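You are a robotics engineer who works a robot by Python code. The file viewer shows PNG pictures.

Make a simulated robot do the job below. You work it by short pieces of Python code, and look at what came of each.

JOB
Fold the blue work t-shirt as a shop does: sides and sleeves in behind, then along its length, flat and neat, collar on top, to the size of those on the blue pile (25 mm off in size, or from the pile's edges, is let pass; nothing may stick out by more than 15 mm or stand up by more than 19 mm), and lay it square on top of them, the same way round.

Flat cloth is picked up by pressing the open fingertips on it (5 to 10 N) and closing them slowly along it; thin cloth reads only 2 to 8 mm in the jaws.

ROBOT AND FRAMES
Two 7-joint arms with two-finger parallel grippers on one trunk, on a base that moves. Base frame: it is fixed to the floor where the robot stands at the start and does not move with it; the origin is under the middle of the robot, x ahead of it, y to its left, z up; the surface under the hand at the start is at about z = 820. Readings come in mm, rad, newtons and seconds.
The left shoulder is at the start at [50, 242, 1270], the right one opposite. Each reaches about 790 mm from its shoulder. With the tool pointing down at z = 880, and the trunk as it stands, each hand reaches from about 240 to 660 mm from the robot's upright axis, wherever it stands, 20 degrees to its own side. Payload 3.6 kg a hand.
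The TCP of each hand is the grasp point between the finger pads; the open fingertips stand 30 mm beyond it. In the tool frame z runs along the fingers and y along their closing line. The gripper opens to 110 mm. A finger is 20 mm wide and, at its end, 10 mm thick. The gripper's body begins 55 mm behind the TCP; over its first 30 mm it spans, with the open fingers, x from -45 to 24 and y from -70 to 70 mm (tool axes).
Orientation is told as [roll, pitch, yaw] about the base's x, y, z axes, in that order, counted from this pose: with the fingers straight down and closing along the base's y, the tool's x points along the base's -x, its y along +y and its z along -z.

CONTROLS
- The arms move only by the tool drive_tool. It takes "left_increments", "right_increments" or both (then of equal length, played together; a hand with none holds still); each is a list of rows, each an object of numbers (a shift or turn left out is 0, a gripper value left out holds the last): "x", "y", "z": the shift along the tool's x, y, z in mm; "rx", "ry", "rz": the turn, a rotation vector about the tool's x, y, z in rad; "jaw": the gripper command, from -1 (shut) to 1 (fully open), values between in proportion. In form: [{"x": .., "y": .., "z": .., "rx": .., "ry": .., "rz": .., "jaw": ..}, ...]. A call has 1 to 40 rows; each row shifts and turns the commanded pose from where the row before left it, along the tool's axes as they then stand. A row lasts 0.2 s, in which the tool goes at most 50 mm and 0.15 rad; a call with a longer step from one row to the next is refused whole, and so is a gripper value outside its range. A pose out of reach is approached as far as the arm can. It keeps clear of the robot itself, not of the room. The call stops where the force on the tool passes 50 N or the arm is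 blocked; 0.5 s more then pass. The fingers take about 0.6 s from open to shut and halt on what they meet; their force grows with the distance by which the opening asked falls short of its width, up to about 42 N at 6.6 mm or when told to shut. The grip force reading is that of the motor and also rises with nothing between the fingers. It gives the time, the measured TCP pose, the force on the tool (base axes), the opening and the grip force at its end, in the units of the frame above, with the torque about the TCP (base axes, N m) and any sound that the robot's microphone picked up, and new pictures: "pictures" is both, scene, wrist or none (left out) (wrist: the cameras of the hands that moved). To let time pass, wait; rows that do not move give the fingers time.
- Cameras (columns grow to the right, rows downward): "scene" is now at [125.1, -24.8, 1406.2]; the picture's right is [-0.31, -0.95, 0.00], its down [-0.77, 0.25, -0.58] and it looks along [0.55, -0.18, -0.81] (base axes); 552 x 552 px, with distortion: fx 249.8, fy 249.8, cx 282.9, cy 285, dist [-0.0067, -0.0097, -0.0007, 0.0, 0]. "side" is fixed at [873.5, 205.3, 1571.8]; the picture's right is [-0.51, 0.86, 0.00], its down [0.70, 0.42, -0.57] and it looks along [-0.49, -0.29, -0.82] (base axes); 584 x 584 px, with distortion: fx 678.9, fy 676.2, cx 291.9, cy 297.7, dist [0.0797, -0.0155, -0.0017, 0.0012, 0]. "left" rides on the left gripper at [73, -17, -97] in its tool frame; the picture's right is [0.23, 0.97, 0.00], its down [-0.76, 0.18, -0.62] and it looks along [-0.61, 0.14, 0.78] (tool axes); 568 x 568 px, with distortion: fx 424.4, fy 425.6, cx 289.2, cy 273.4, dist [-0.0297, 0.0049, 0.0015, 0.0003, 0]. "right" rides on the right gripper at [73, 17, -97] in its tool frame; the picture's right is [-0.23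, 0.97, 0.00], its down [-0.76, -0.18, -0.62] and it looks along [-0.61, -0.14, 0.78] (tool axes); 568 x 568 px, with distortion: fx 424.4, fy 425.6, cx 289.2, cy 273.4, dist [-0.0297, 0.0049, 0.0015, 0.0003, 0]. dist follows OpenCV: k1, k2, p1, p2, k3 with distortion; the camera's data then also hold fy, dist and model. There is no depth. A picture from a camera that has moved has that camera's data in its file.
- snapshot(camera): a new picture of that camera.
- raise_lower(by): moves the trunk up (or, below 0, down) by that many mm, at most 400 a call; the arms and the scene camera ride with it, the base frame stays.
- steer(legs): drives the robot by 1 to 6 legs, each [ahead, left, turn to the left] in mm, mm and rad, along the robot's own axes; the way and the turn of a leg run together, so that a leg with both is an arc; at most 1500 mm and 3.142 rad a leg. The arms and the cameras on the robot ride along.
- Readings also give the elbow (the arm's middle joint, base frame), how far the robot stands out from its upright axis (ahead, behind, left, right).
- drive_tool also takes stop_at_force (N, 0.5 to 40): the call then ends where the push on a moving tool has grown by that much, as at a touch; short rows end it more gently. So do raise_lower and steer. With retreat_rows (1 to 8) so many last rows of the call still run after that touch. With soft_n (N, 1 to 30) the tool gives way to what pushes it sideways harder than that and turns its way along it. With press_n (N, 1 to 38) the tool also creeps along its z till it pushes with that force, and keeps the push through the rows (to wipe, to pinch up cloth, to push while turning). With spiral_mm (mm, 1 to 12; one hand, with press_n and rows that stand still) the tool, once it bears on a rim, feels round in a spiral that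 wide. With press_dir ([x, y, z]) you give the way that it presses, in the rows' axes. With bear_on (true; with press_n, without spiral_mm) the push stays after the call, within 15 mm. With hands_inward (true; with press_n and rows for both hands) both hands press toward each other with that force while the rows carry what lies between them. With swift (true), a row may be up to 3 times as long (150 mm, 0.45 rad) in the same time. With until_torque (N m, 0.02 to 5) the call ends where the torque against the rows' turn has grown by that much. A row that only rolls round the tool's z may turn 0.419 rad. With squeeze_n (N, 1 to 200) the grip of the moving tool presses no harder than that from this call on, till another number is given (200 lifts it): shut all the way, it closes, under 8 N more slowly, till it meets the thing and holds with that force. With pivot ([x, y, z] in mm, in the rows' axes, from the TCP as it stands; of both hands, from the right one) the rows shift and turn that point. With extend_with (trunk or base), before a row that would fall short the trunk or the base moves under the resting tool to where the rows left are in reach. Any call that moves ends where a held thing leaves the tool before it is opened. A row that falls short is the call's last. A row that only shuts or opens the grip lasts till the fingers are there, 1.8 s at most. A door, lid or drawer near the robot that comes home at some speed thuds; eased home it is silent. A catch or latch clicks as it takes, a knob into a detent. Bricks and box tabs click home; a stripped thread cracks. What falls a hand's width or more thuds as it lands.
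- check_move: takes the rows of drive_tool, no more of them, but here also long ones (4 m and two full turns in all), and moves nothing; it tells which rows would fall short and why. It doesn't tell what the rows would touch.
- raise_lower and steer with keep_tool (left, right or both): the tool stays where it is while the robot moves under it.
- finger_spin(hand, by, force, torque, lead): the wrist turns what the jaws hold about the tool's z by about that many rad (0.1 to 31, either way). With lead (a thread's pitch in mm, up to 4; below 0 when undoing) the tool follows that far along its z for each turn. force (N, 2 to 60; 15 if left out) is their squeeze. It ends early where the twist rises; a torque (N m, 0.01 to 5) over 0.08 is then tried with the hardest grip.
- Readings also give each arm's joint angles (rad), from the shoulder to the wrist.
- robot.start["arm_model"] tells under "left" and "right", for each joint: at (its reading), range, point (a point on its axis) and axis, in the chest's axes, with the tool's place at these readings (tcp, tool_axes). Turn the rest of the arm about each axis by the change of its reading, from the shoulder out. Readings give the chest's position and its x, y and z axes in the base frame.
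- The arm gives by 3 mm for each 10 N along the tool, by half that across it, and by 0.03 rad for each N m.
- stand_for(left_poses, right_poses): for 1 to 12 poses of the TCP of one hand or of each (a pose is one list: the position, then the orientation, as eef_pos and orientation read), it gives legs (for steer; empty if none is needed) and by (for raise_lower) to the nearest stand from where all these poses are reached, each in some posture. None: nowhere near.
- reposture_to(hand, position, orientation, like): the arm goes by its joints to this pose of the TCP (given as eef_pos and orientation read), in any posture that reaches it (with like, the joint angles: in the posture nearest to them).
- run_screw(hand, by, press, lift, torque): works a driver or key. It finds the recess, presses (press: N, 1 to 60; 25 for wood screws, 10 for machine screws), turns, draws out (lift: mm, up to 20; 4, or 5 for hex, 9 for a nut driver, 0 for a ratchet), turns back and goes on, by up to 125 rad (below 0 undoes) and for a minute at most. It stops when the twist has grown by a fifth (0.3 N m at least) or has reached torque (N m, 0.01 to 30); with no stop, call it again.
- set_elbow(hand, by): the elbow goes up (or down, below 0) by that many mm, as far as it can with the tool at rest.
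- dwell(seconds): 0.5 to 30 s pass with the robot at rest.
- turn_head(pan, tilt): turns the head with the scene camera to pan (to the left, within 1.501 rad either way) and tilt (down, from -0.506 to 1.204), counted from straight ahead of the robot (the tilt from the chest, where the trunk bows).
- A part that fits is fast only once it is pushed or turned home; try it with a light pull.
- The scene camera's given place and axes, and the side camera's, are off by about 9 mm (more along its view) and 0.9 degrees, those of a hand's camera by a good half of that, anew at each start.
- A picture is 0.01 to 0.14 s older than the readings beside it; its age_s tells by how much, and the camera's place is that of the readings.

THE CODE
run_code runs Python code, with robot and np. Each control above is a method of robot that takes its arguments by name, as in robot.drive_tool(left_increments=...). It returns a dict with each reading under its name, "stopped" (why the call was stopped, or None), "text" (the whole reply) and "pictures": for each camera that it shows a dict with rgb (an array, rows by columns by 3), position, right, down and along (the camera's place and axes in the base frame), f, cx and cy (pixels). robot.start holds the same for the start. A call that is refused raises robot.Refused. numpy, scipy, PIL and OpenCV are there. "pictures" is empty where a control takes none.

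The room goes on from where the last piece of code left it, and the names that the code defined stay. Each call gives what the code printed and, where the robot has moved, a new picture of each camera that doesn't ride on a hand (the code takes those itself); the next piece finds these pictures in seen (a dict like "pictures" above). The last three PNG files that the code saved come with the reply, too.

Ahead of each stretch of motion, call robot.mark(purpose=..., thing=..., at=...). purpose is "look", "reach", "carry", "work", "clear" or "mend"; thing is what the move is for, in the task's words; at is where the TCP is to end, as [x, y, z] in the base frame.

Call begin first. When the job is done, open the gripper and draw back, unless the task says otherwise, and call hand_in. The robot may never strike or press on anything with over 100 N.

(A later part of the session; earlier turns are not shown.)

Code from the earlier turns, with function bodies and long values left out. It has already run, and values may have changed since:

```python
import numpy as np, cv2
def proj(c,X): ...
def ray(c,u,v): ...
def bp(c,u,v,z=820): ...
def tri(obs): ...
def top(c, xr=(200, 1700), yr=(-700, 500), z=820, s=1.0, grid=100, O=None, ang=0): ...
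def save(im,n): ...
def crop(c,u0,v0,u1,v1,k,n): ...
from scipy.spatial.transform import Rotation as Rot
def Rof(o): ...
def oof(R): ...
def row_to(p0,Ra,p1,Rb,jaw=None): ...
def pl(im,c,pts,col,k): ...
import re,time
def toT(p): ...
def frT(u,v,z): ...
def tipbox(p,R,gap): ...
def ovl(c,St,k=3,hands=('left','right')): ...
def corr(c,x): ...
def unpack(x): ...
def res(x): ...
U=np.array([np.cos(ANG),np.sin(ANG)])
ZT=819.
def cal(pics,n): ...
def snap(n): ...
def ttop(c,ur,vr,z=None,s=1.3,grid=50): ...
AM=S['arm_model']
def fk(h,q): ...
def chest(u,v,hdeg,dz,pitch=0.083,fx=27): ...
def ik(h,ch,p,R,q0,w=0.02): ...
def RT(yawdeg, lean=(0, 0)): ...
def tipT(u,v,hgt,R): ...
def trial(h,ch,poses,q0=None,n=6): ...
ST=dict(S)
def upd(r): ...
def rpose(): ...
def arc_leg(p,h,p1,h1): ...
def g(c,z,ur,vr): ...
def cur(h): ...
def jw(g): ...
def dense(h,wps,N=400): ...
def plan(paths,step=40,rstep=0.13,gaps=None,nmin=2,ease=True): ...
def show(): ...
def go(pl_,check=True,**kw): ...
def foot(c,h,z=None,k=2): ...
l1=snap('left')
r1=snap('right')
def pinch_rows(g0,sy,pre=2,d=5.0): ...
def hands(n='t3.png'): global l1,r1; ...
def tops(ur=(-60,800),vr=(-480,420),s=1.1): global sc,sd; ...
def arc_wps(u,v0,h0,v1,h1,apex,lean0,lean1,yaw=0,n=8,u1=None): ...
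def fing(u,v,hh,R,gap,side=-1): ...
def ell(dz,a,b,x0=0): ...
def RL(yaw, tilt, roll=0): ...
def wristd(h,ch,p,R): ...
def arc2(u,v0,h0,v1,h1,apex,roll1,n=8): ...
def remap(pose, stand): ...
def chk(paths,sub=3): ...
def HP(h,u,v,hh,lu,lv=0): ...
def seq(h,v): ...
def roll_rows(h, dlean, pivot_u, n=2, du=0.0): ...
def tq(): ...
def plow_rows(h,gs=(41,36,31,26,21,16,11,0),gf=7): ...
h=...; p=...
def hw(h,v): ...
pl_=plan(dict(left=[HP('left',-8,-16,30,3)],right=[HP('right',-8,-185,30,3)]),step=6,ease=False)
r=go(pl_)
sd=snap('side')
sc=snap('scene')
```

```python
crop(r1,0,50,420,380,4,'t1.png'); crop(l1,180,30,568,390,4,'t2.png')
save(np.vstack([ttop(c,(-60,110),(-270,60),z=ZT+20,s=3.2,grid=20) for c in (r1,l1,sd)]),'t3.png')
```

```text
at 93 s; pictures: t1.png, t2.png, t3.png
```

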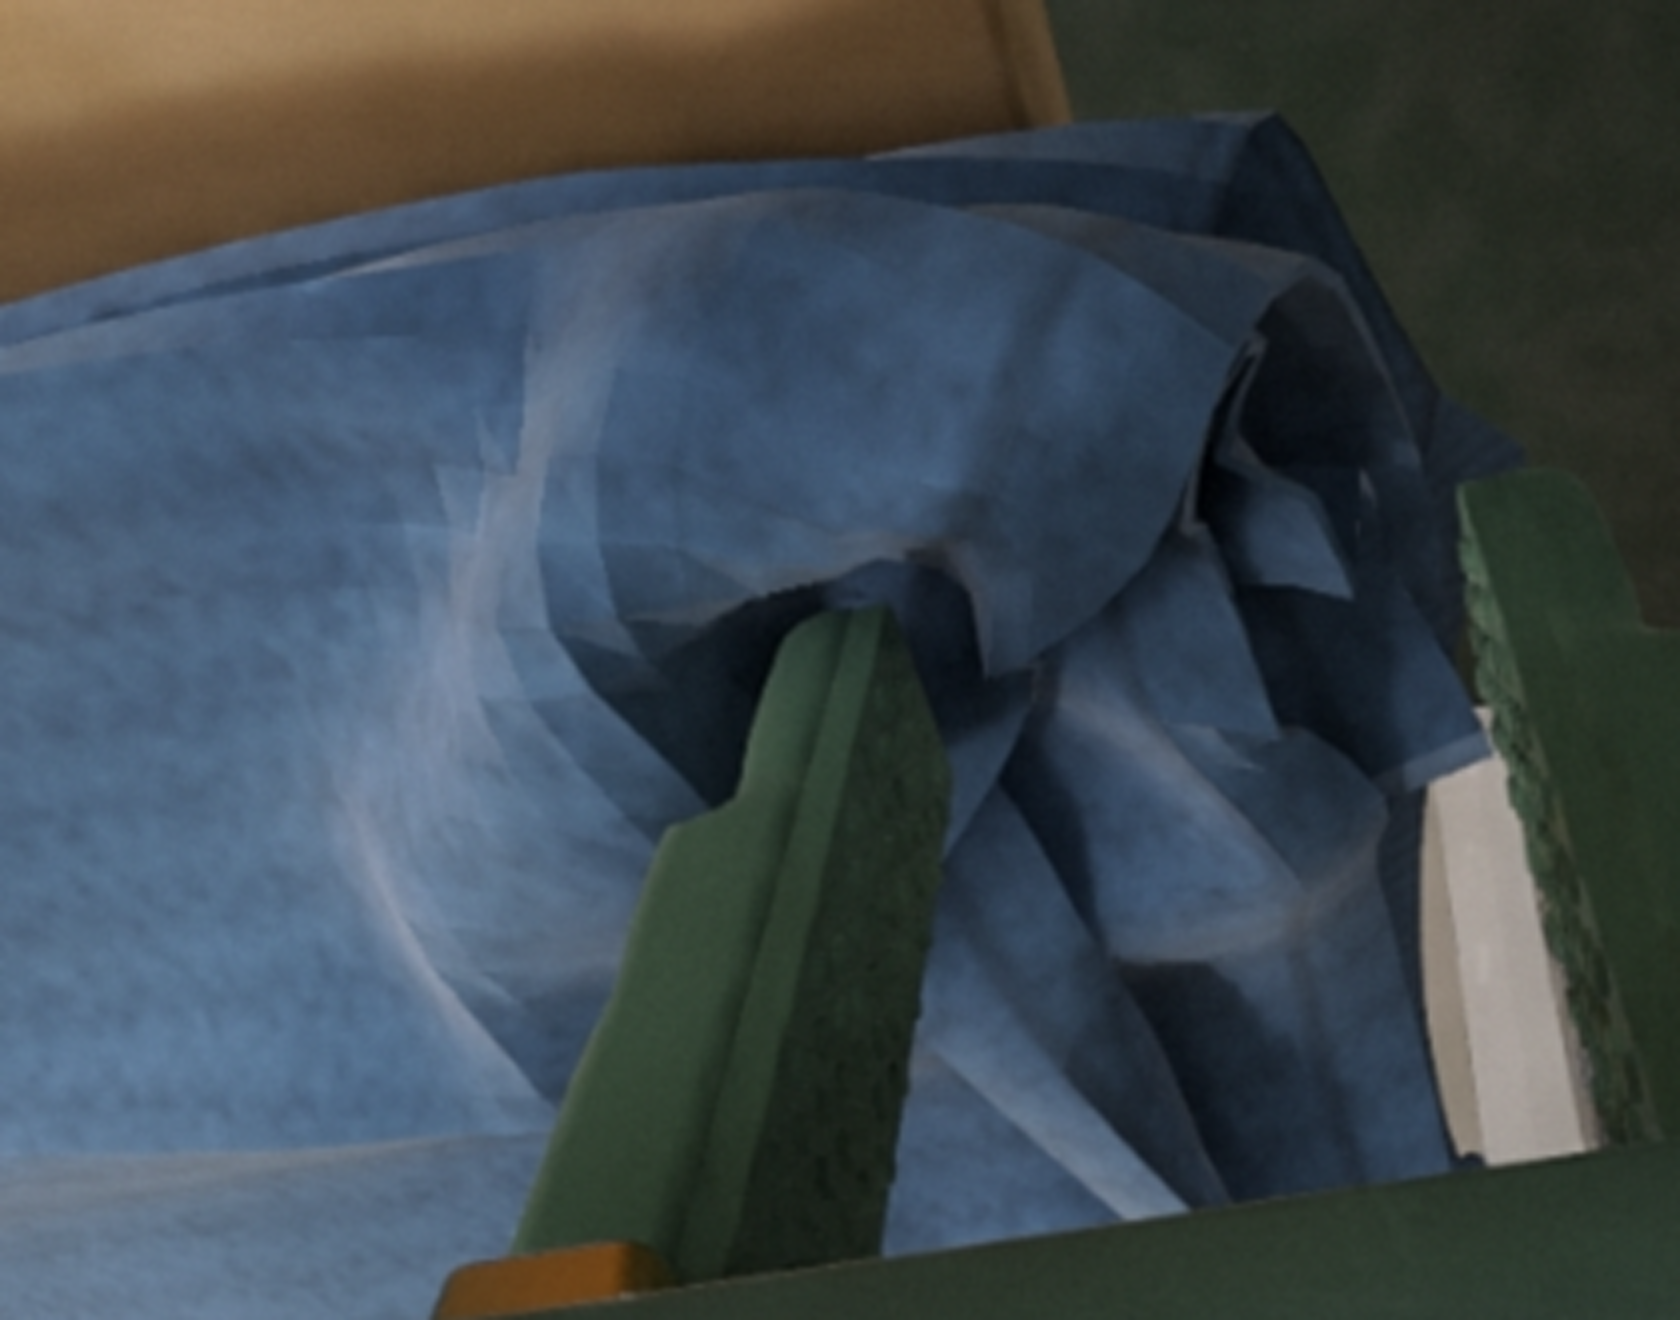

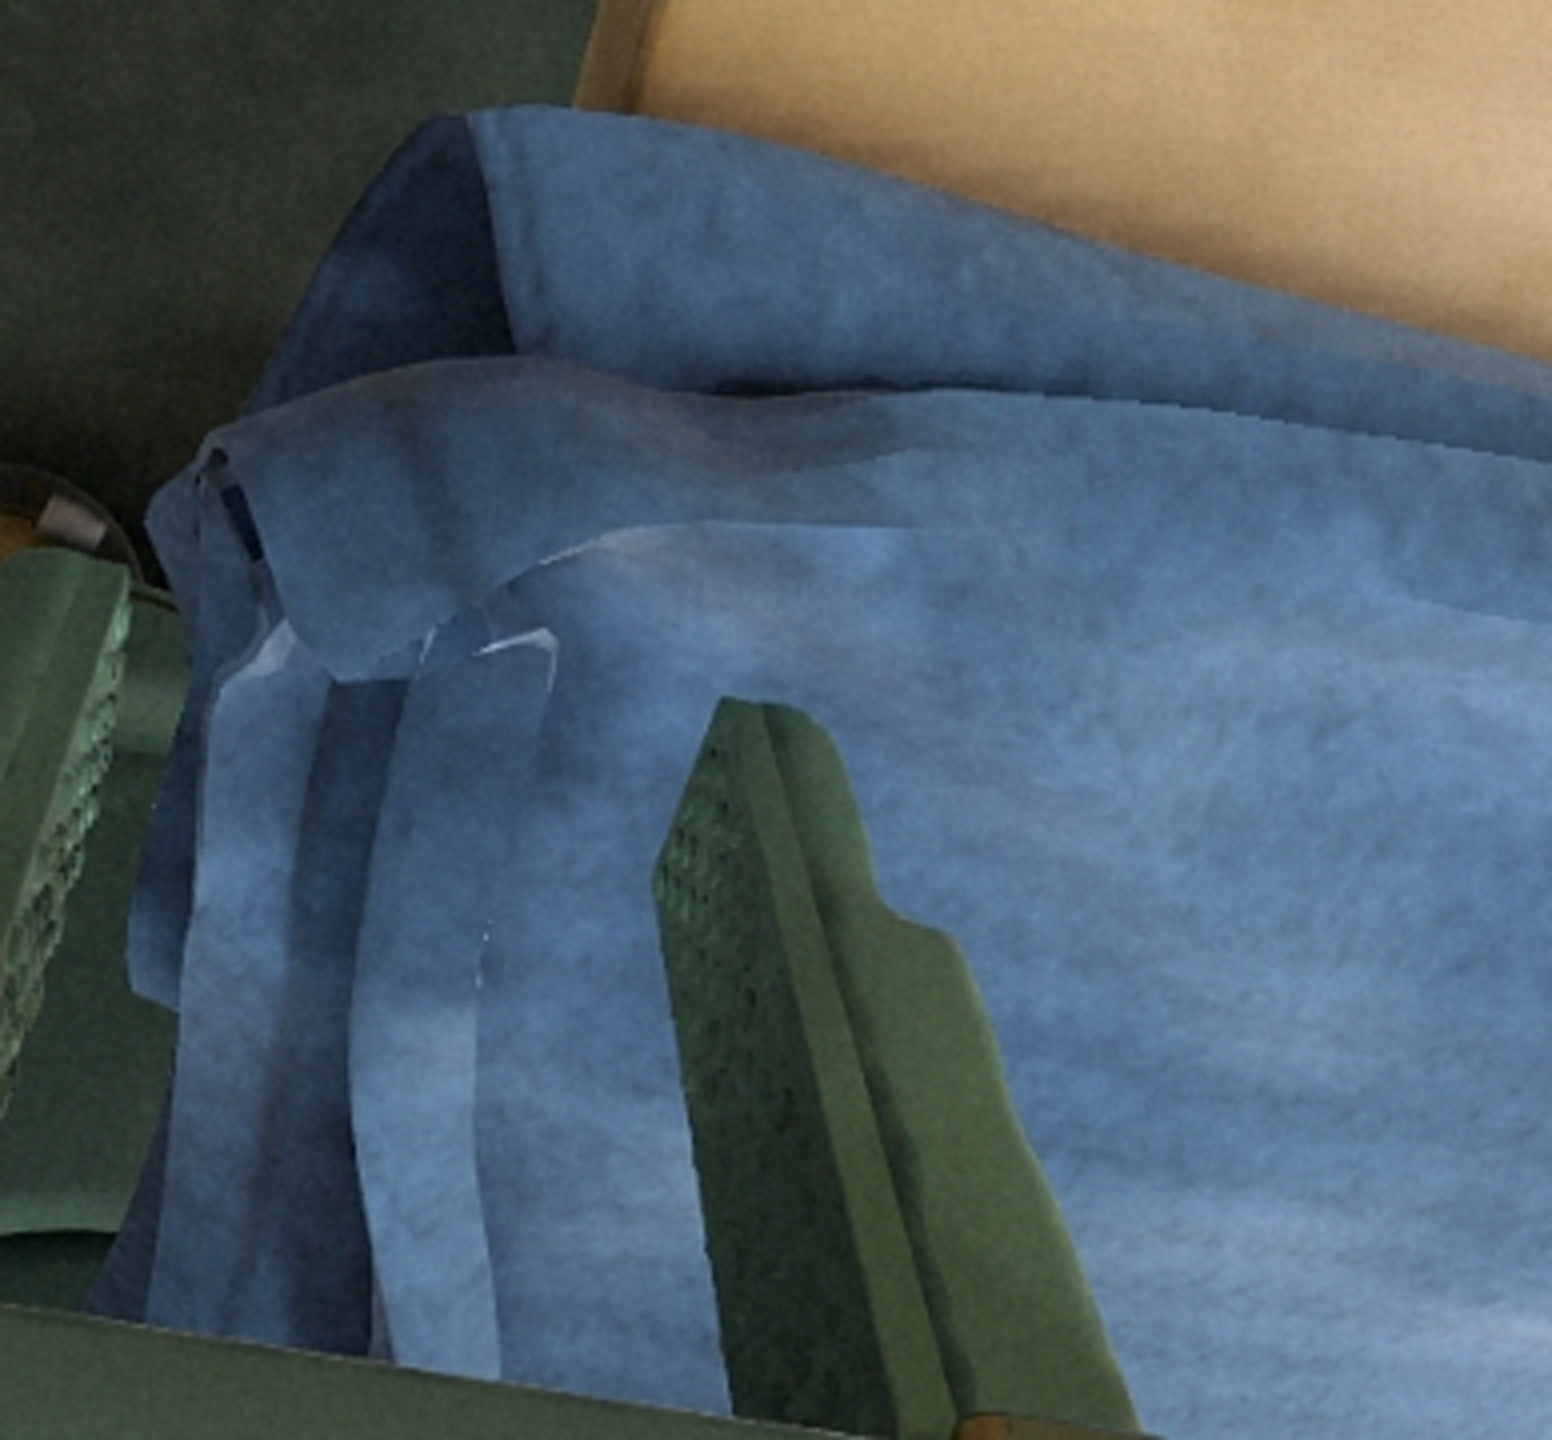

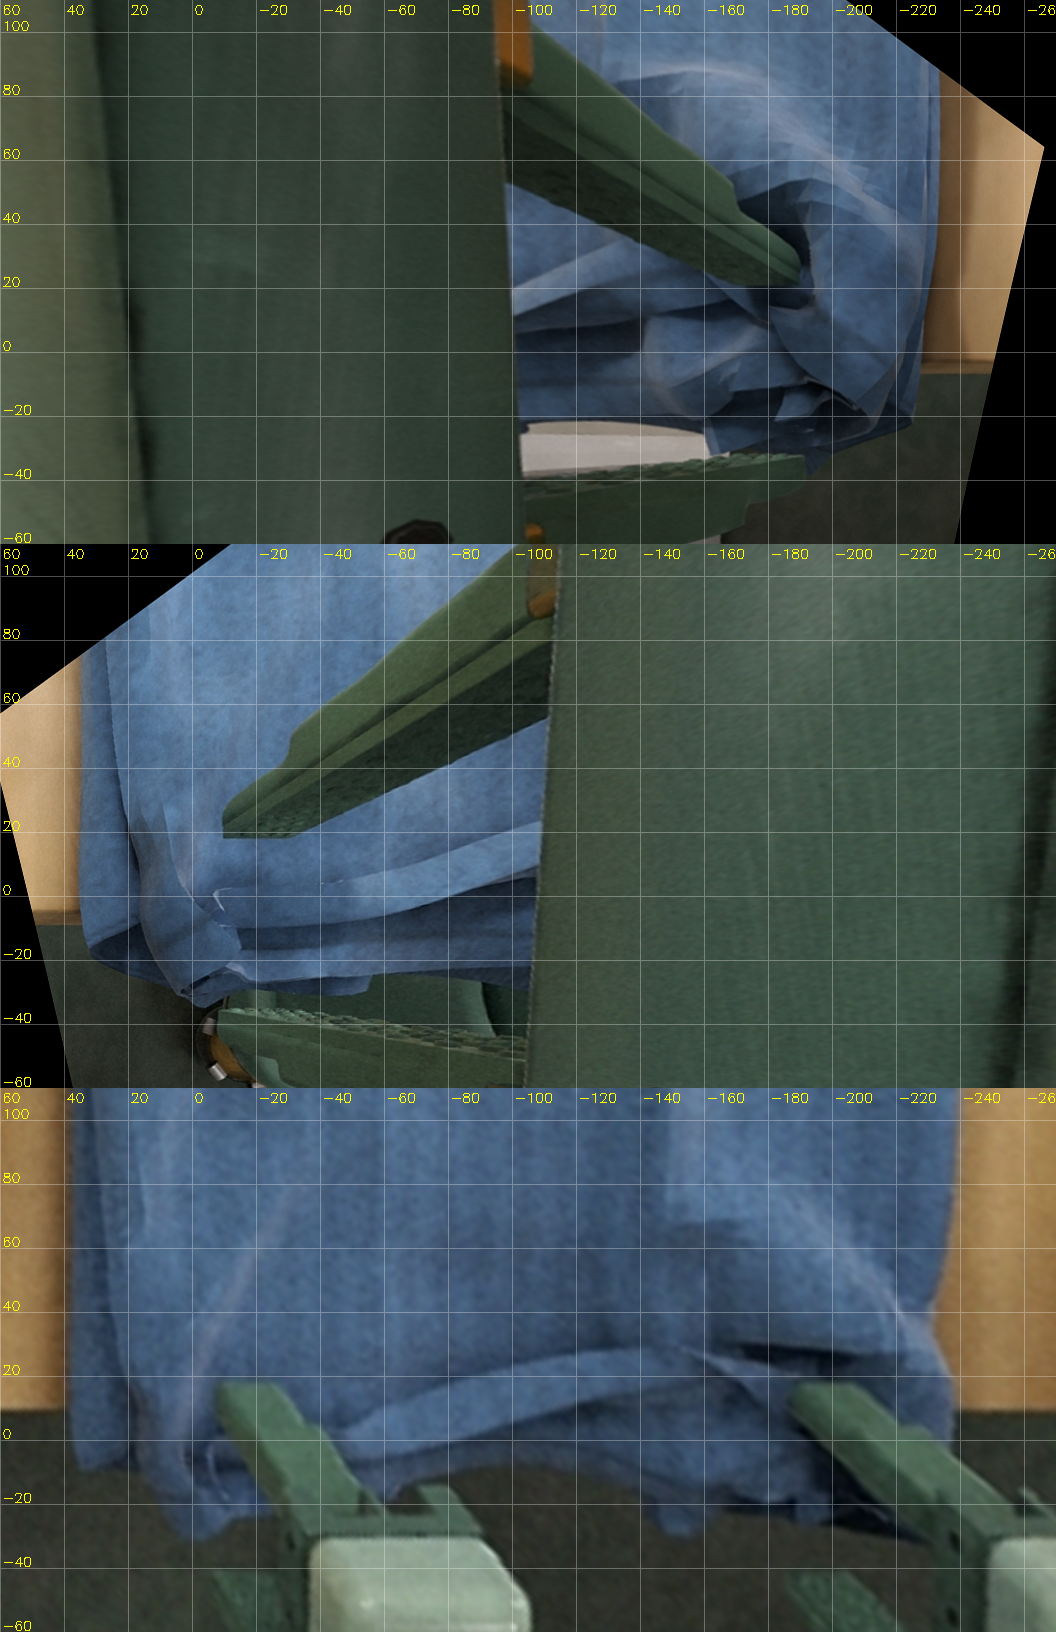

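```python
robot.mark(purpose='mend',thing='blue work t-shirt, smooth the hem',at=HP('right',40,-184,10,0)[0].tolist())
pl_=plan(dict(left=[HP('left',5,-20,46,2),HP('left',52,-32,44,0),HP('left',62,-34,16,0)],right=[HP('right',-2,-184,50,2),HP('right',75,-184,50,0),HP('right',90,-184,15,0)]),step=22)
for k in pl_: pl_[k][3]['jaw']=jw(12)
r=go(pl_)
def spread_rows(h,g0,g1,n):
    sg=np.sign(cur(h)[1][:2,1]@U)
    return [{'x':0.0}]*3+[{'y':-sg*(g1-g0)/2/n,'jaw':jw(g0+(g1-g0)*(i+1)/n)} for i in range(n)]
if r is not None:
    r=go(dict(left_increments=spread_rows('left',12,94,11),right_increments=spread_rows('right',12,110,11)),check=False,press_n=4)
    tq()
hands(); sd=snap('side'); sc=snap('scene'); crop(sd,200,190,450,410,6,'t2.png')
```

```text
left tip [ 62.2 -35. ] h 16.4 F [-0.4, 0.0, 0.3] gap 12.5 grip 0.0 q [ 1.34  0.44 -1.35  1.48  1.84 -1.93 -1.17] elb [-213. -125.] 1062.1
right tip [  89.6 -184.4] h 14.8 F [0.0, 0.0, 0.1] gap 12.5 grip 0.0 q [ 1.78  0.02 -1.99  1.68 -1.95  1.36 -2.24] elb [ 333. -284.] 1172.0
stopped None t 95.4
["left joints allow a turn about the tool's z of: [1.92, -4.712]", "right joints allow a turn about the tool's z of: [5.76, -0.698]"]
left tip [ 21.4 -35.2] h 12.1 F [0.4, -0.2, 1.2] gap 94.1 grip 0.0 q [ 1.31  0.56 -1.34  1.59  1.83 -1.92 -1.19] elb [-253. -130.] 1060.0
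right tip [  40.6 -184.8] h 11.3 F [0.9, -0.2, 1.1] gap 109.9 grip 0.0 q [ 1.75 -0.12 -1.98  1.57 -1.95  1.38 -2.19] elb [ 290. -275.] 1164.0
stopped None t 98.7
["left joints allow a turn about the tool's z of: [1.92, -4.363]", "right joints allow a turn about the tool's z of: [5.585, -0.873]"]
left contact u from TCP 62.9 Fz 1.2 lean 0.2
right contact u from TCP 34.9 Fz 1.1 lean 0.4
at 99 s; pictures: scene, side, t3.png, t2.png
```

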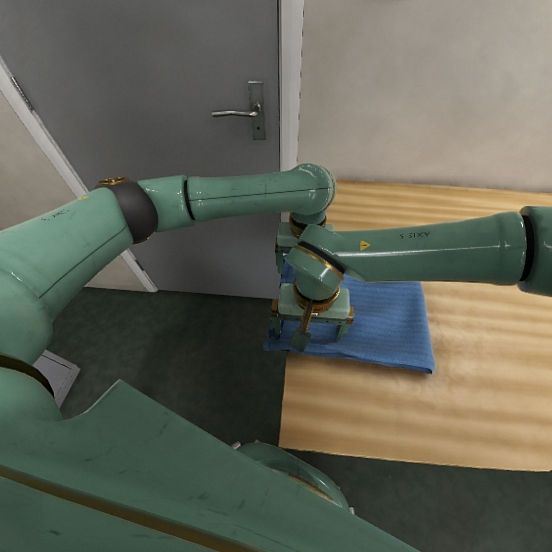

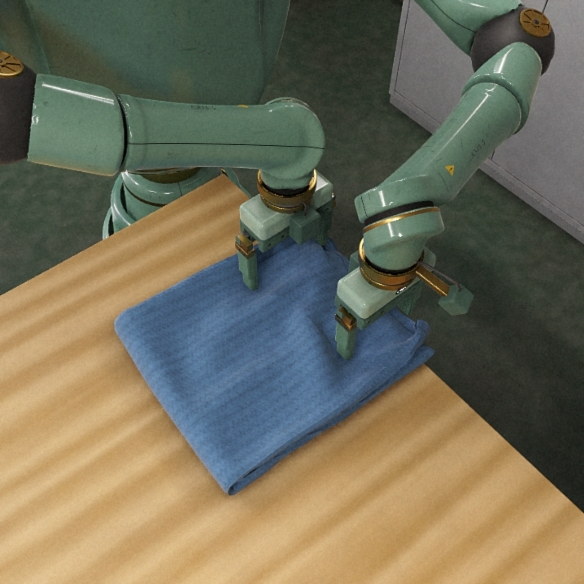

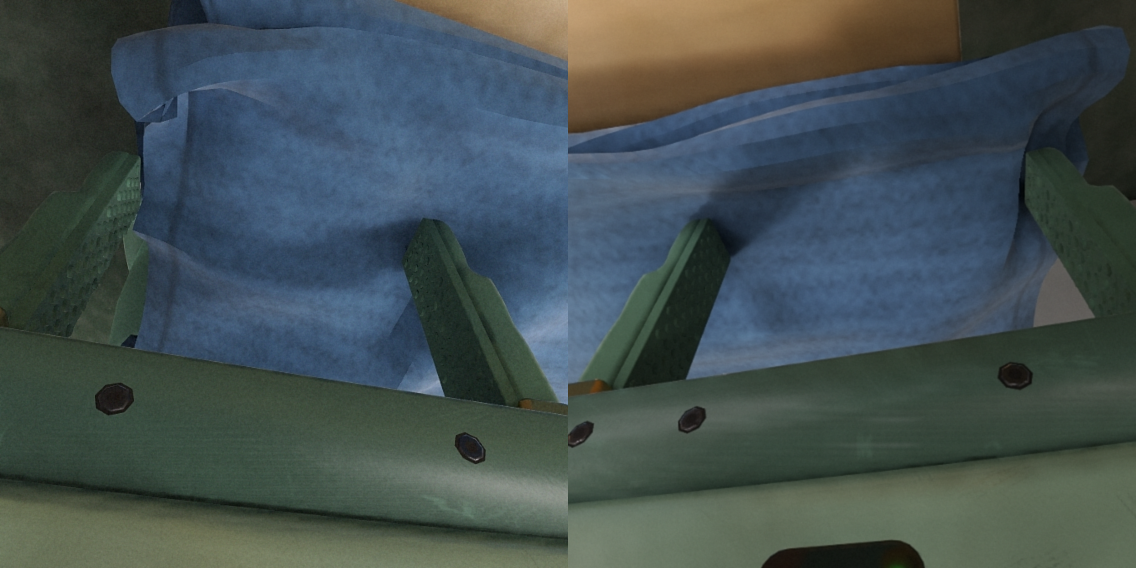

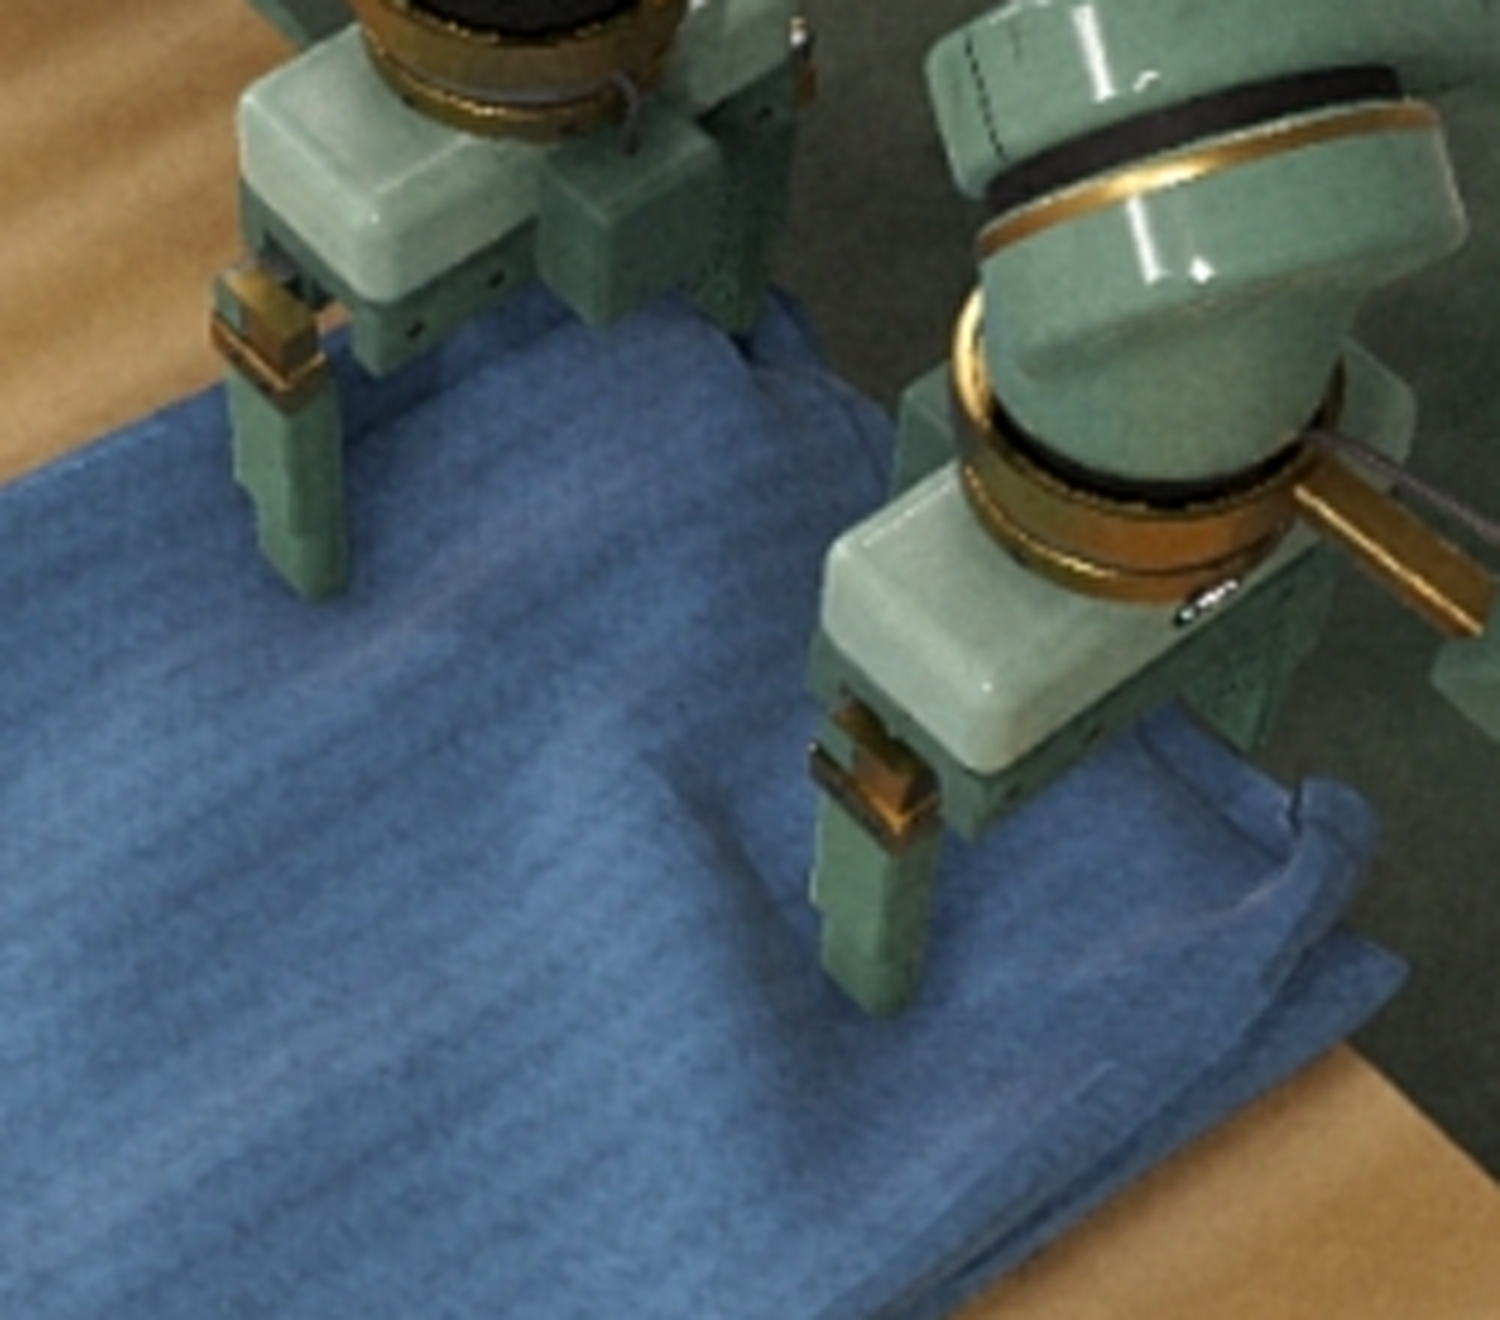

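```python
save(np.hstack([ttop(c,(-100,340),(-280,70),z=ZT+10,s=2.6,grid=20) for c in (sc,sd)]),'t1.png')
save(np.vstack([ttop(c,(-80,130),(-270,60),z=ZT+10,s=3.2,grid=20) for c in (r1,l1)]),'t3.png')
crop(sc,240,260,450,390,7,'t2.png')
```

```text
at 99 s; pictures: t1.png, t3.png, t2.png
```

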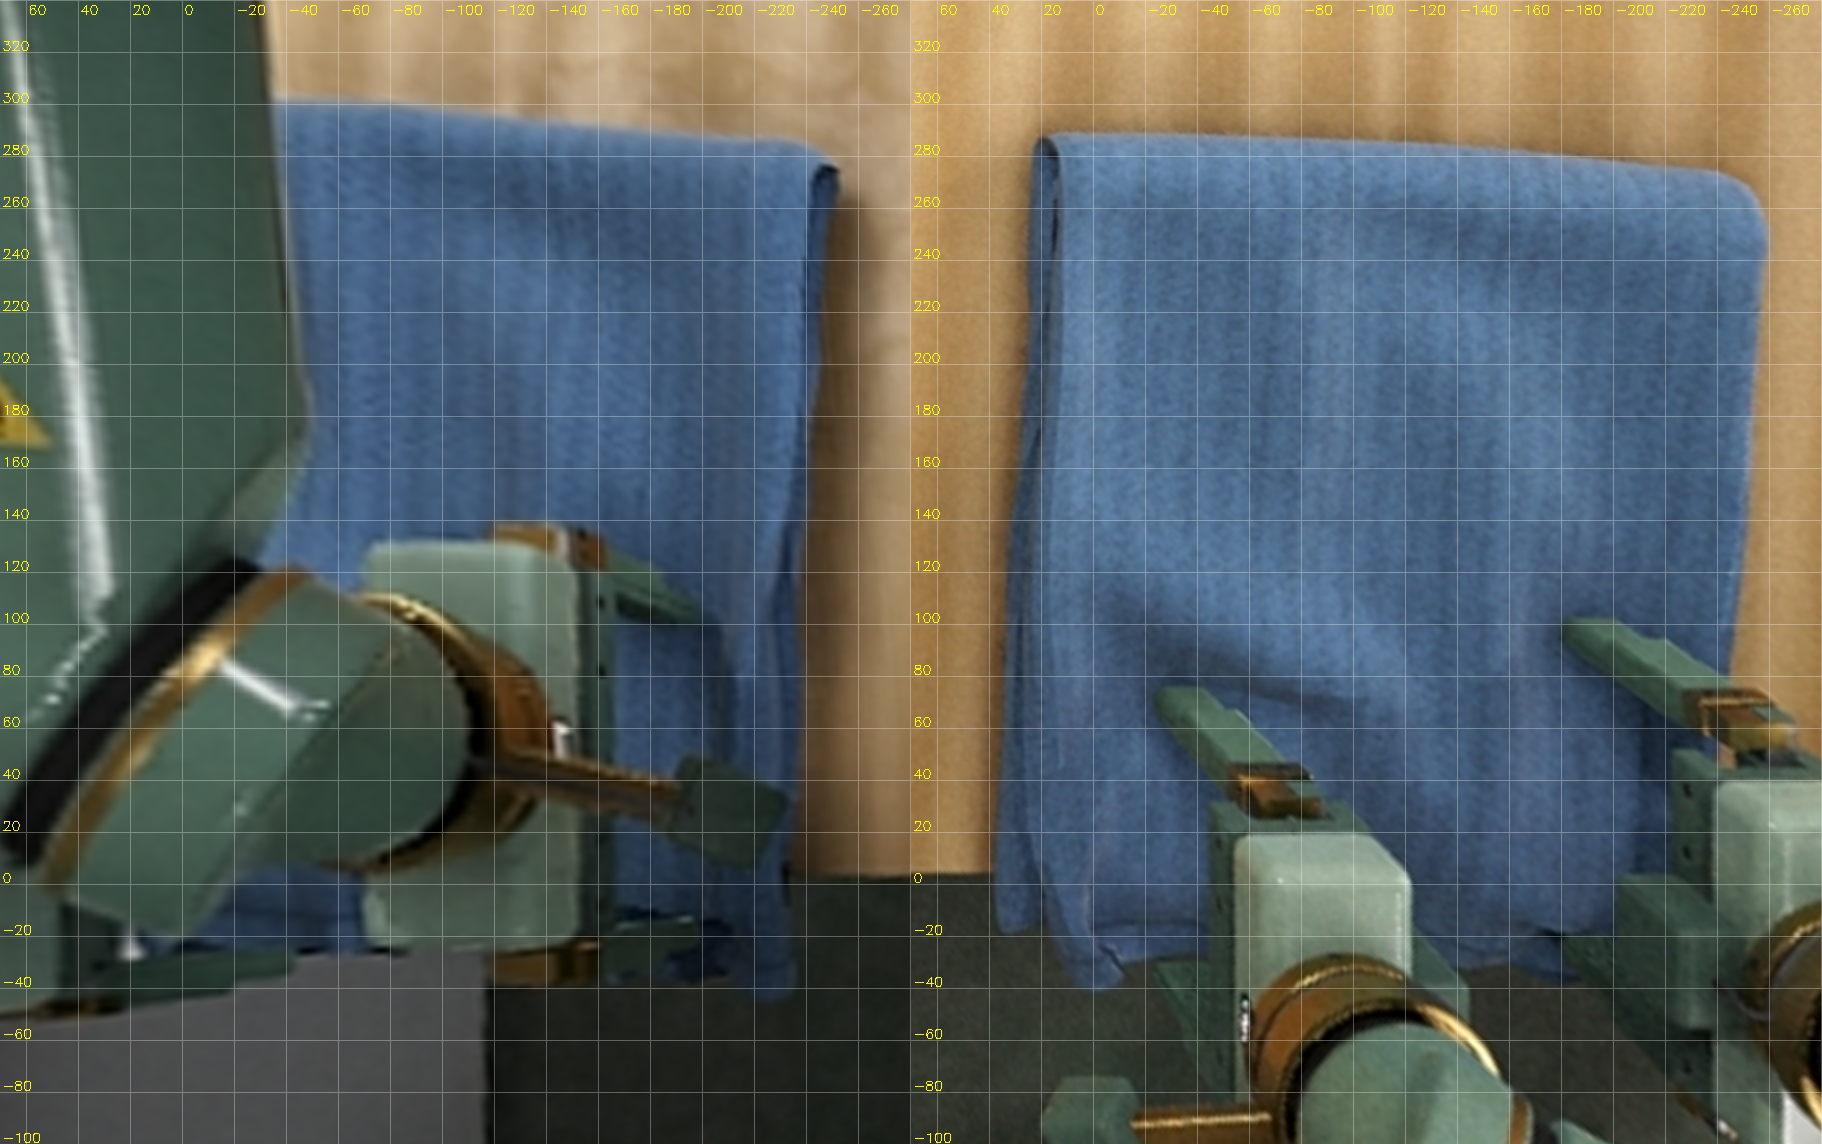

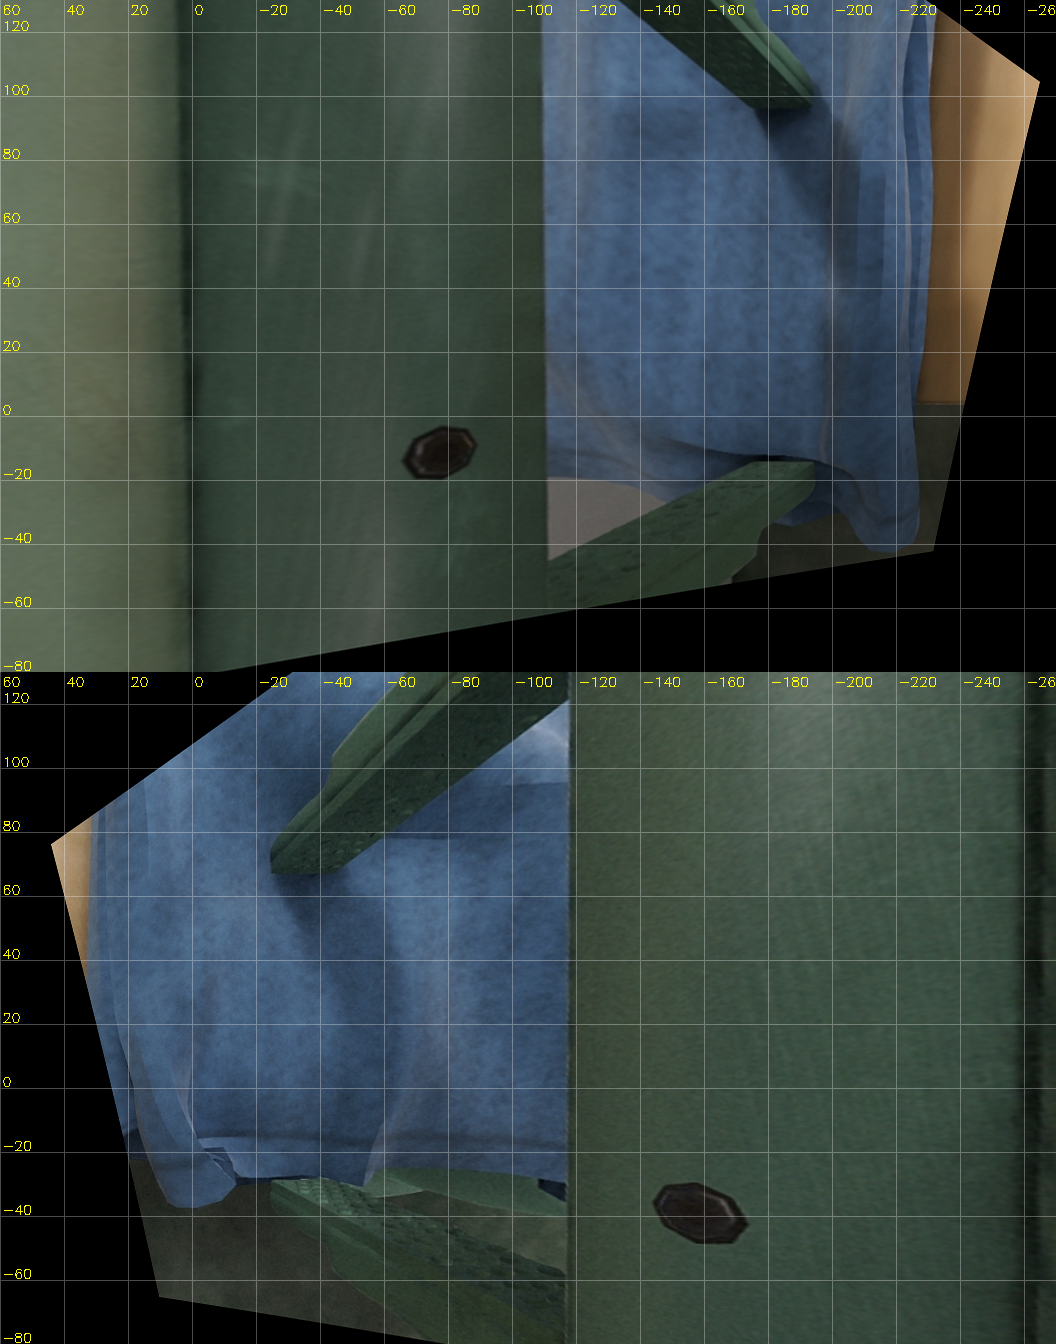

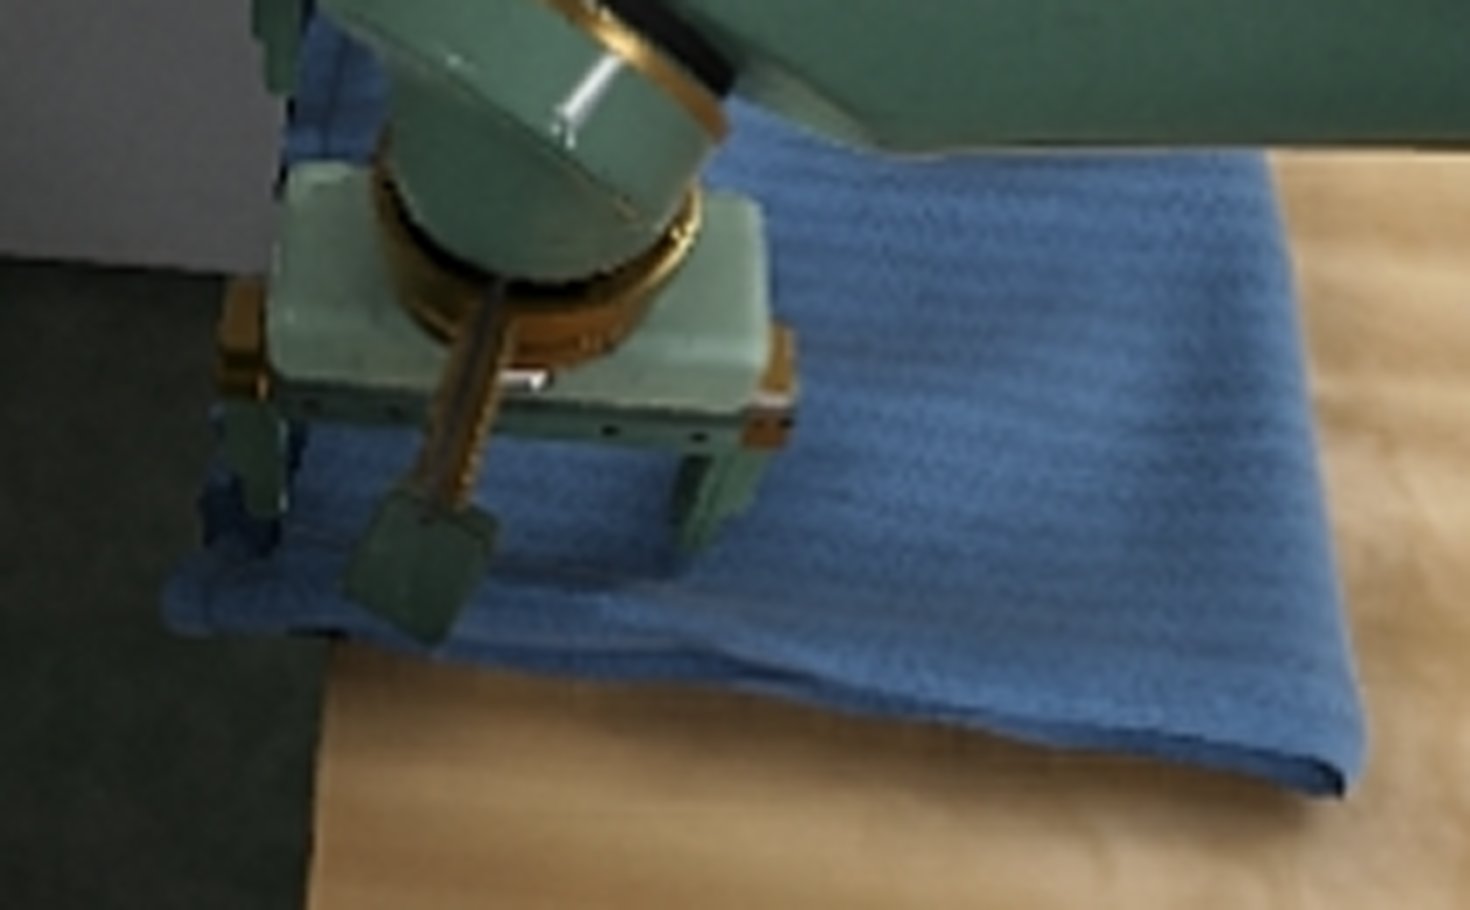

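```python
for px in ((391,103),(490,175),(583,243)): print(toT(bp(sd,*px,0)).round())
ch=(np.array(ST['chest position']),np.array(ST['chest axes']).T)
def GP(h,u,v,hh,pitch,yaw=0):
    # fingers point down (pitch 0) to level (90) along the direction yaw; cameras outward
    R=Rot.from_euler('z',np.radians(yaw)).as_matrix()@RT(-90 if h=='left' else 90,(pitch,0)); return (tipT(u,v,hh,R),R)
for st in ((-600,-330,25),(-640,-200,10),(-560,-450,35),(-680,-80,-3)):
    print(st)
    W={}
    for h,v,u in (('left',5,-5),('right',-208,-16)):
        W[h]=[GP(h,30,v*.85,70,0),remap(GP(h,u-60,v,120,45,-3),st),remap(GP(h,u-60,v,0,90,-3),st),remap(GP(h,u,v,0,90,-3),st),remap(GP(h,u+10,v,120,60,-3),st),remap(GP(h,u+40,v,300,25,-3),st),remap(GP(h,u+40,v,400,10,-3),st)]
    print(chk(W)); print([[round(wristd(h,ch,*w)) for w in W[h]] for h in W])
st=(-600,-330,25)
for h,v,u in (('left',5,-5),('right',-208,-16)):
    W=[GP(h,30,v*.85,70,0),remap(GP(h,u-60,v,120,45,-3),st),remap(GP(h,u-60,v,0,90,-3),st),remap(GP(h,u,v,0,90,-3),st),remap(GP(h,u+10,v,120,60,-3),st),remap(GP(h,u+40,v,300,25,-3),st)]
    trial(h,ch,W,ST[h+'_joint angles'],4)
```

```text
[-1088.  -995.]
[-1091.  -547.]
[-1089.  -190.]
(-600, -330, 25)
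left hand would fall short: row 7 (row 7: the arm is stretched; short by 95.0 mm and 0.244 rad; no clear posture reaches the last pose from here; it does with the base 200.0 mm ahead and 0.0 to the left; with extend_with the robot looks for a place from which the rows are in reach)
right hand would fall short: row 3, 4, 5, 6, 7 (row 3: joint 3, 5 at its end (1 is at the shoulder); short by 70.0 mm and 0.384 rad; another posture of the arm reaches the last pose; with extend_with the robot looks for a place from which the rows are in reach)
[[490, 425, 500, 543, 469, 596, 685], [466, 377, 491, 510, 409, 495, 578]]
(-640, -200, 10)
left hand would fall short: row 7 (row 7: the arm is stretched; short by 61.0 mm and 0.157 rad; no clear posture reaches the last pose from here; it does with the base 100.0 mm ahead and 0.0 to the left and the trunk moved by 150.0; it does with the tool turned by [0.314, -0.419, 0.0] rad about the base axes; with extend_with the robot looks for a place from which the rows are in reach)
right hand would fall short: row 3, 4, 5, 6, 7 (row 3: joint 3, 5 at its end (1 is at the shoulder); short by 101.0 mm and 0.559 rad; the last pose is in reach with the trunk moved by 100.0 mm; with extend_with the robot looks for a place from which the rows are in reach)
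[[490, 391, 475, 517, 436, 566, 657], [466, 372, 474, 504, 411, 522, 610]]
(-560, -450, 35)
left hand would fall short: row 6, 7 (row 6: the arm is stretched; short by 31.0 mm and 0.087 rad; no clear posture reaches the last pose from here; it does with the base 200.0 mm ahead and 0.0 to the left; with extend_with the robot looks for a place from which the rows are in reach)
right hand would fall short: row 3, 4, 5, 6, 7 (row 3: joint 2, 3, 5 at its end (1 is at the shoulder); short by 47.0 mm and 0.262 rad; another posture of the arm reaches the last pose; with extend_with the robot looks for a place from which the rows are in reach)
[[490, 473, 542, 582, 513, 632, 716], [466, 427, 539, 549, 450, 512, 586]]
(-680, -80, -3)
left hand would fall short: row 7 (row 7: the arm is stretched; short by 62.0 mm and 0.157 rad; no clear posture reaches the last pose from here; it does with the base 100.0 mm ahead and 0.0 to the left and the trunk moved by 150.0; with extend_with the robot looks for a place from which the rows are in reach)
right hand would fall short: row 3, 4, 5, 6, 7 (row 3: joint 3, 5 at its end (1 is at the shoulder); short by 114.0 mm and 0.628 rad; no clear posture reaches the last pose from here; it does with the base 200.0 mm ahead and 0.0 to the left; with extend_with the robot looks for a place from which the rows are in reach)
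[[490, 401, 484, 523, 443, 569, 659], [466, 407, 489, 530, 451, 576, 665]]
left [30.  4.] 919 q [ 1.44  0.51 -1.31  1.44  1.98 -2.02 -1.23] err 0.0 0.0 elbow [-233. -116.] 1094
left [118.  22.] 960 q [ 1.16  0.54 -1.05  1.77  1.1  -1.38 -0.6 ] err 0.0 0.0 elbow [-255. -143.] 1031
left [111.  17.] 819 q [ 0.37  0.21 -0.5   1.38 -0.3   0.13 -1.05] err 0.0 0.0 elbow [-225. -318.] 874
left [154.  59.] 819 q [ 0.56  0.09 -0.5   1.09 -0.33  0.21 -1.09] err 0.0 0.0 elbow [-172. -279.] 892
left [164.  69.] 954 q [ 1.    0.36 -0.87  1.55  0.74 -1.03 -0.86] err 0.0 0.0 elbow [-211. -167.] 983
left [195.  99.] 1146 q [ 1.82 -0.11 -0.79  0.49  1.5  -1.89 -0.97] err 0.1 0.0 elbow [ -52. -152.] 1218
right [  30. -177.] 919 q [ 1.86 -0.13 -1.89  1.57 -1.86  1.47 -2.26] err 0.0 0.0 elbow [ 287. -276.] 1199
right [ 260. -136.] 960 q [ 2.28  0.01 -2.4   1.99 -2.35  1.43 -2.61] err 0.0 0.0 elbow [ 325. -318.] 1314
right [ 254. -142.] 819 q [ 1.74 -0.32 -2.56  1.53 -2.85  2.13 -2.68] err 32.5 0.381 elbow [ 240. -273.] 1147
right [ 296. -100.] 819 q [ 1.69 -0.22 -2.56  1.36 -2.85  1.95 -2.74] err 31.3 0.402 elbow [ 270. -275.] 1134
right [306. -90.] 954 q [ 2.12  0.04 -2.45  1.85 -2.74  1.67 -2.7 ] err 20.6 0.0 elbow [ 342. -304.] 1268
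right [337. -60.] 1146 q [ 2.7   0.15 -2.56  1.79 -1.67  0.92 -2.99] err 29.2 0.321 elbow [ 342. -411.] 1412
at 99 s; pictures: scene, side
```

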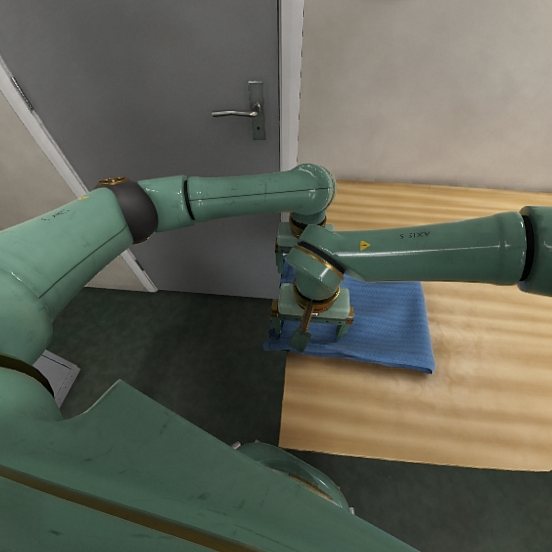

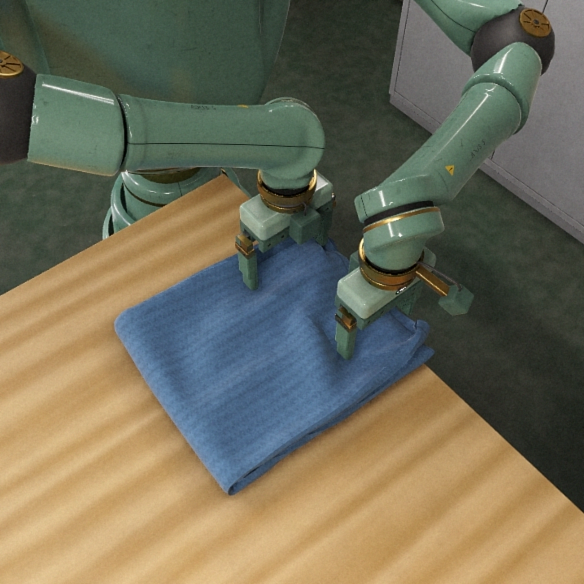

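```python
rng=np.random.default_rng(0)
def sols(h,ch,pose,N=60):
    rg=np.array(AM[h]['range']); out=[]
    for i in range(N):
        q0=rng.uniform(rg[:,0],rg[:,1]); q0[:4]=rng.uniform([0,-.3,-2.4,.8],[2.4,1.5,0,2.3])
        q,e,er,pts=ik(h,ch,*pose,q0,w=0.003)
        if e<1 and er<0.01: out.append((pts[3][2],q,np.minimum(q-rg[:,0],rg[:,1]-q).min()))
    return sorted(out,key=lambda a:a[0])
st=(-640,-200,10); chs=chest(*st,-100,0.162,58)
t0=time.time()
for h,v,u in (('right',-208,-16),('left',5,-5)):
    print(h)
    for z,q,m in sols(h,chs,GP(h,u,v,0,90,-3),30): print(round(z),q.round(2),round(m,2))
print(time.time()-t0)
```

```text
right
866 [ 0.33 -0.04 -0.55  1.34  1.32  0.91  2.99] 0.01
877 [ 0.47  0.12 -0.85  1.34  1.49  1.18  2.94] 0.06
879 [ 0.22 -0.35 -0.12  1.34  0.85  0.5  -2.99] 0.01
882 [ 0.52  0.16 -0.94  1.34  1.53  1.26  2.94] 0.06
883 [ 0.22 -0.39 -0.07  1.34 -2.15 -0.46  0.45] 0.01
883 [ 0.22 -0.39 -0.07  1.34 -2.15 -0.46  0.45] 0.01
883 [ 0.22 -0.39 -0.07  1.34  0.75  0.46 -2.92] 0.01
886 [ 0.55  0.18 -0.99  1.34  1.56  1.3   2.94] 0.07
896 [ 0.62  0.23 -1.12  1.34  1.61  1.41  2.94] 0.06
899 [ 0.64  0.23 -1.15  1.34  1.63  1.43  2.94] 0.06
901 [ 0.66  0.24 -1.17  1.34 -0.67 -1.45  0.63] 0.64
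911 [ 0.72  0.26 -1.28  1.34 -0.57 -1.53  0.7 ] 0.66
913 [ 0.73  0.27 -1.3   1.34  1.69  1.54  2.95] 0.05
932 [ 0.85  0.29 -1.48  1.34  1.76  1.67  2.97] 0.03
945 [ 0.92  0.29 -1.59  1.34  1.81  1.75  2.99] 0.01
946 [ 0.93  0.29 -1.6   1.34  1.82  1.75  2.99] 0.01
949 [ 0.94  0.29 -1.63  1.34 -0.22 -1.77  0.95] 0.69
949 [ 0.94  0.29 -1.63  1.34 -0.22 -1.77  0.95] 0.69
955 [ 0.97  0.29 -1.68  1.34 -0.17 -1.8   0.99] 0.69
967 [ 1.04  0.28 -1.78  1.34 -0.07 -1.86  1.07] 0.68
984 [ 1.12  0.25 -1.92  1.34  0.08 -1.93  1.18] 0.65
1000 [ 1.2   0.22 -2.04  1.34  0.22 -1.99  1.29] 0.52
1005 [ 1.22  0.21 -2.08  1.34  0.26 -2.01  1.32] 0.48
1036 [ 1.36  0.11 -2.33  1.34  0.54 -2.08  1.54] 0.23
1041 [ 1.38  0.09 -2.37  1.34  2.3   2.09 -2.99] 0.01
1041 [ 1.38  0.09 -2.37  1.34  2.3   2.09 -2.99] 0.01
1063 [ 1.47 -0.02 -2.56  1.34  2.49  2.1  -2.85] 0.01
left
871 [ 0.38 -0.05 -0.27  1.27  0.5   0.11 -2.11] 0.35
871 [ 0.38 -0.05 -0.27  1.27 -2.53 -0.11  1.03] 0.33
871 [ 0.37 -0.08 -0.23  1.27  0.11  0.09 -1.76] 0.32
871 [ 0.37 -0.11 -0.19  1.27 -0.26  0.09 -1.43] 0.3
871 [ 0.37 -0.12 -0.18  1.27  2.81 -0.1   1.88] 0.06
872 [ 0.36 -0.13 -0.15  1.27  2.57 -0.11  2.09] 0.27
872 [ 0.36 -0.14 -0.14  1.27 -0.72  0.12 -1.03] 0.26
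873 [ 0.36 -0.16 -0.11  1.27  2.33 -0.13  2.31] 0.24
873 [ 0.36 -0.17 -0.1   1.27  2.3  -0.14  2.33] 0.24
874 [ 0.43  0.07 -0.46  1.27  1.24  0.24 -2.74] 0.26
874 [ 0.43  0.07 -0.46  1.27  1.24  0.24 -2.74] 0.26
881 [ 0.48  0.16 -0.62  1.27 -1.54 -0.37  0.48] 0.56
883 [ 0.36 -0.32  0.12  1.27  1.79 -0.31  2.73] 0.08
883 [ 0.36 -0.33  0.13  1.27  1.78 -0.32  2.73] 0.08
887 [ 0.52  0.21 -0.72  1.27  1.49  0.45 -2.87] 0.13
903 [ 0.62  0.3  -0.94  1.27  1.6   0.62 -2.88] 0.13
912 [ 0.68  0.34 -1.04  1.27  1.64  0.7  -2.87] 0.13
916 [ 0.7   0.35 -1.09  1.27 -1.11 -0.72  0.65] 0.75
923 [ 0.74  0.37 -1.16  1.27  1.68  0.78 -2.86] 0.14
952 [ 0.91  0.41 -1.45  1.27  1.78  0.96 -2.82] 0.18
992 [ 1.13  0.39 -1.84  1.27 -0.58 -1.19  1.05] 0.73
1006 [ 1.2   0.37 -1.96  1.27 -0.49 -1.26  1.13] 0.6
1017 [ 1.25  0.34 -2.07  1.27  1.99  1.31 -2.68] 0.32
1024 [ 1.29  0.33 -2.13  1.27 -0.37 -1.35  1.24] 0.44
1067 [ 1.48  0.14 -2.56  1.27 -0.01 -1.55  1.56] 0.01
6.42058801651001
at 99 s; pictures: none, as the robot has not moved
```

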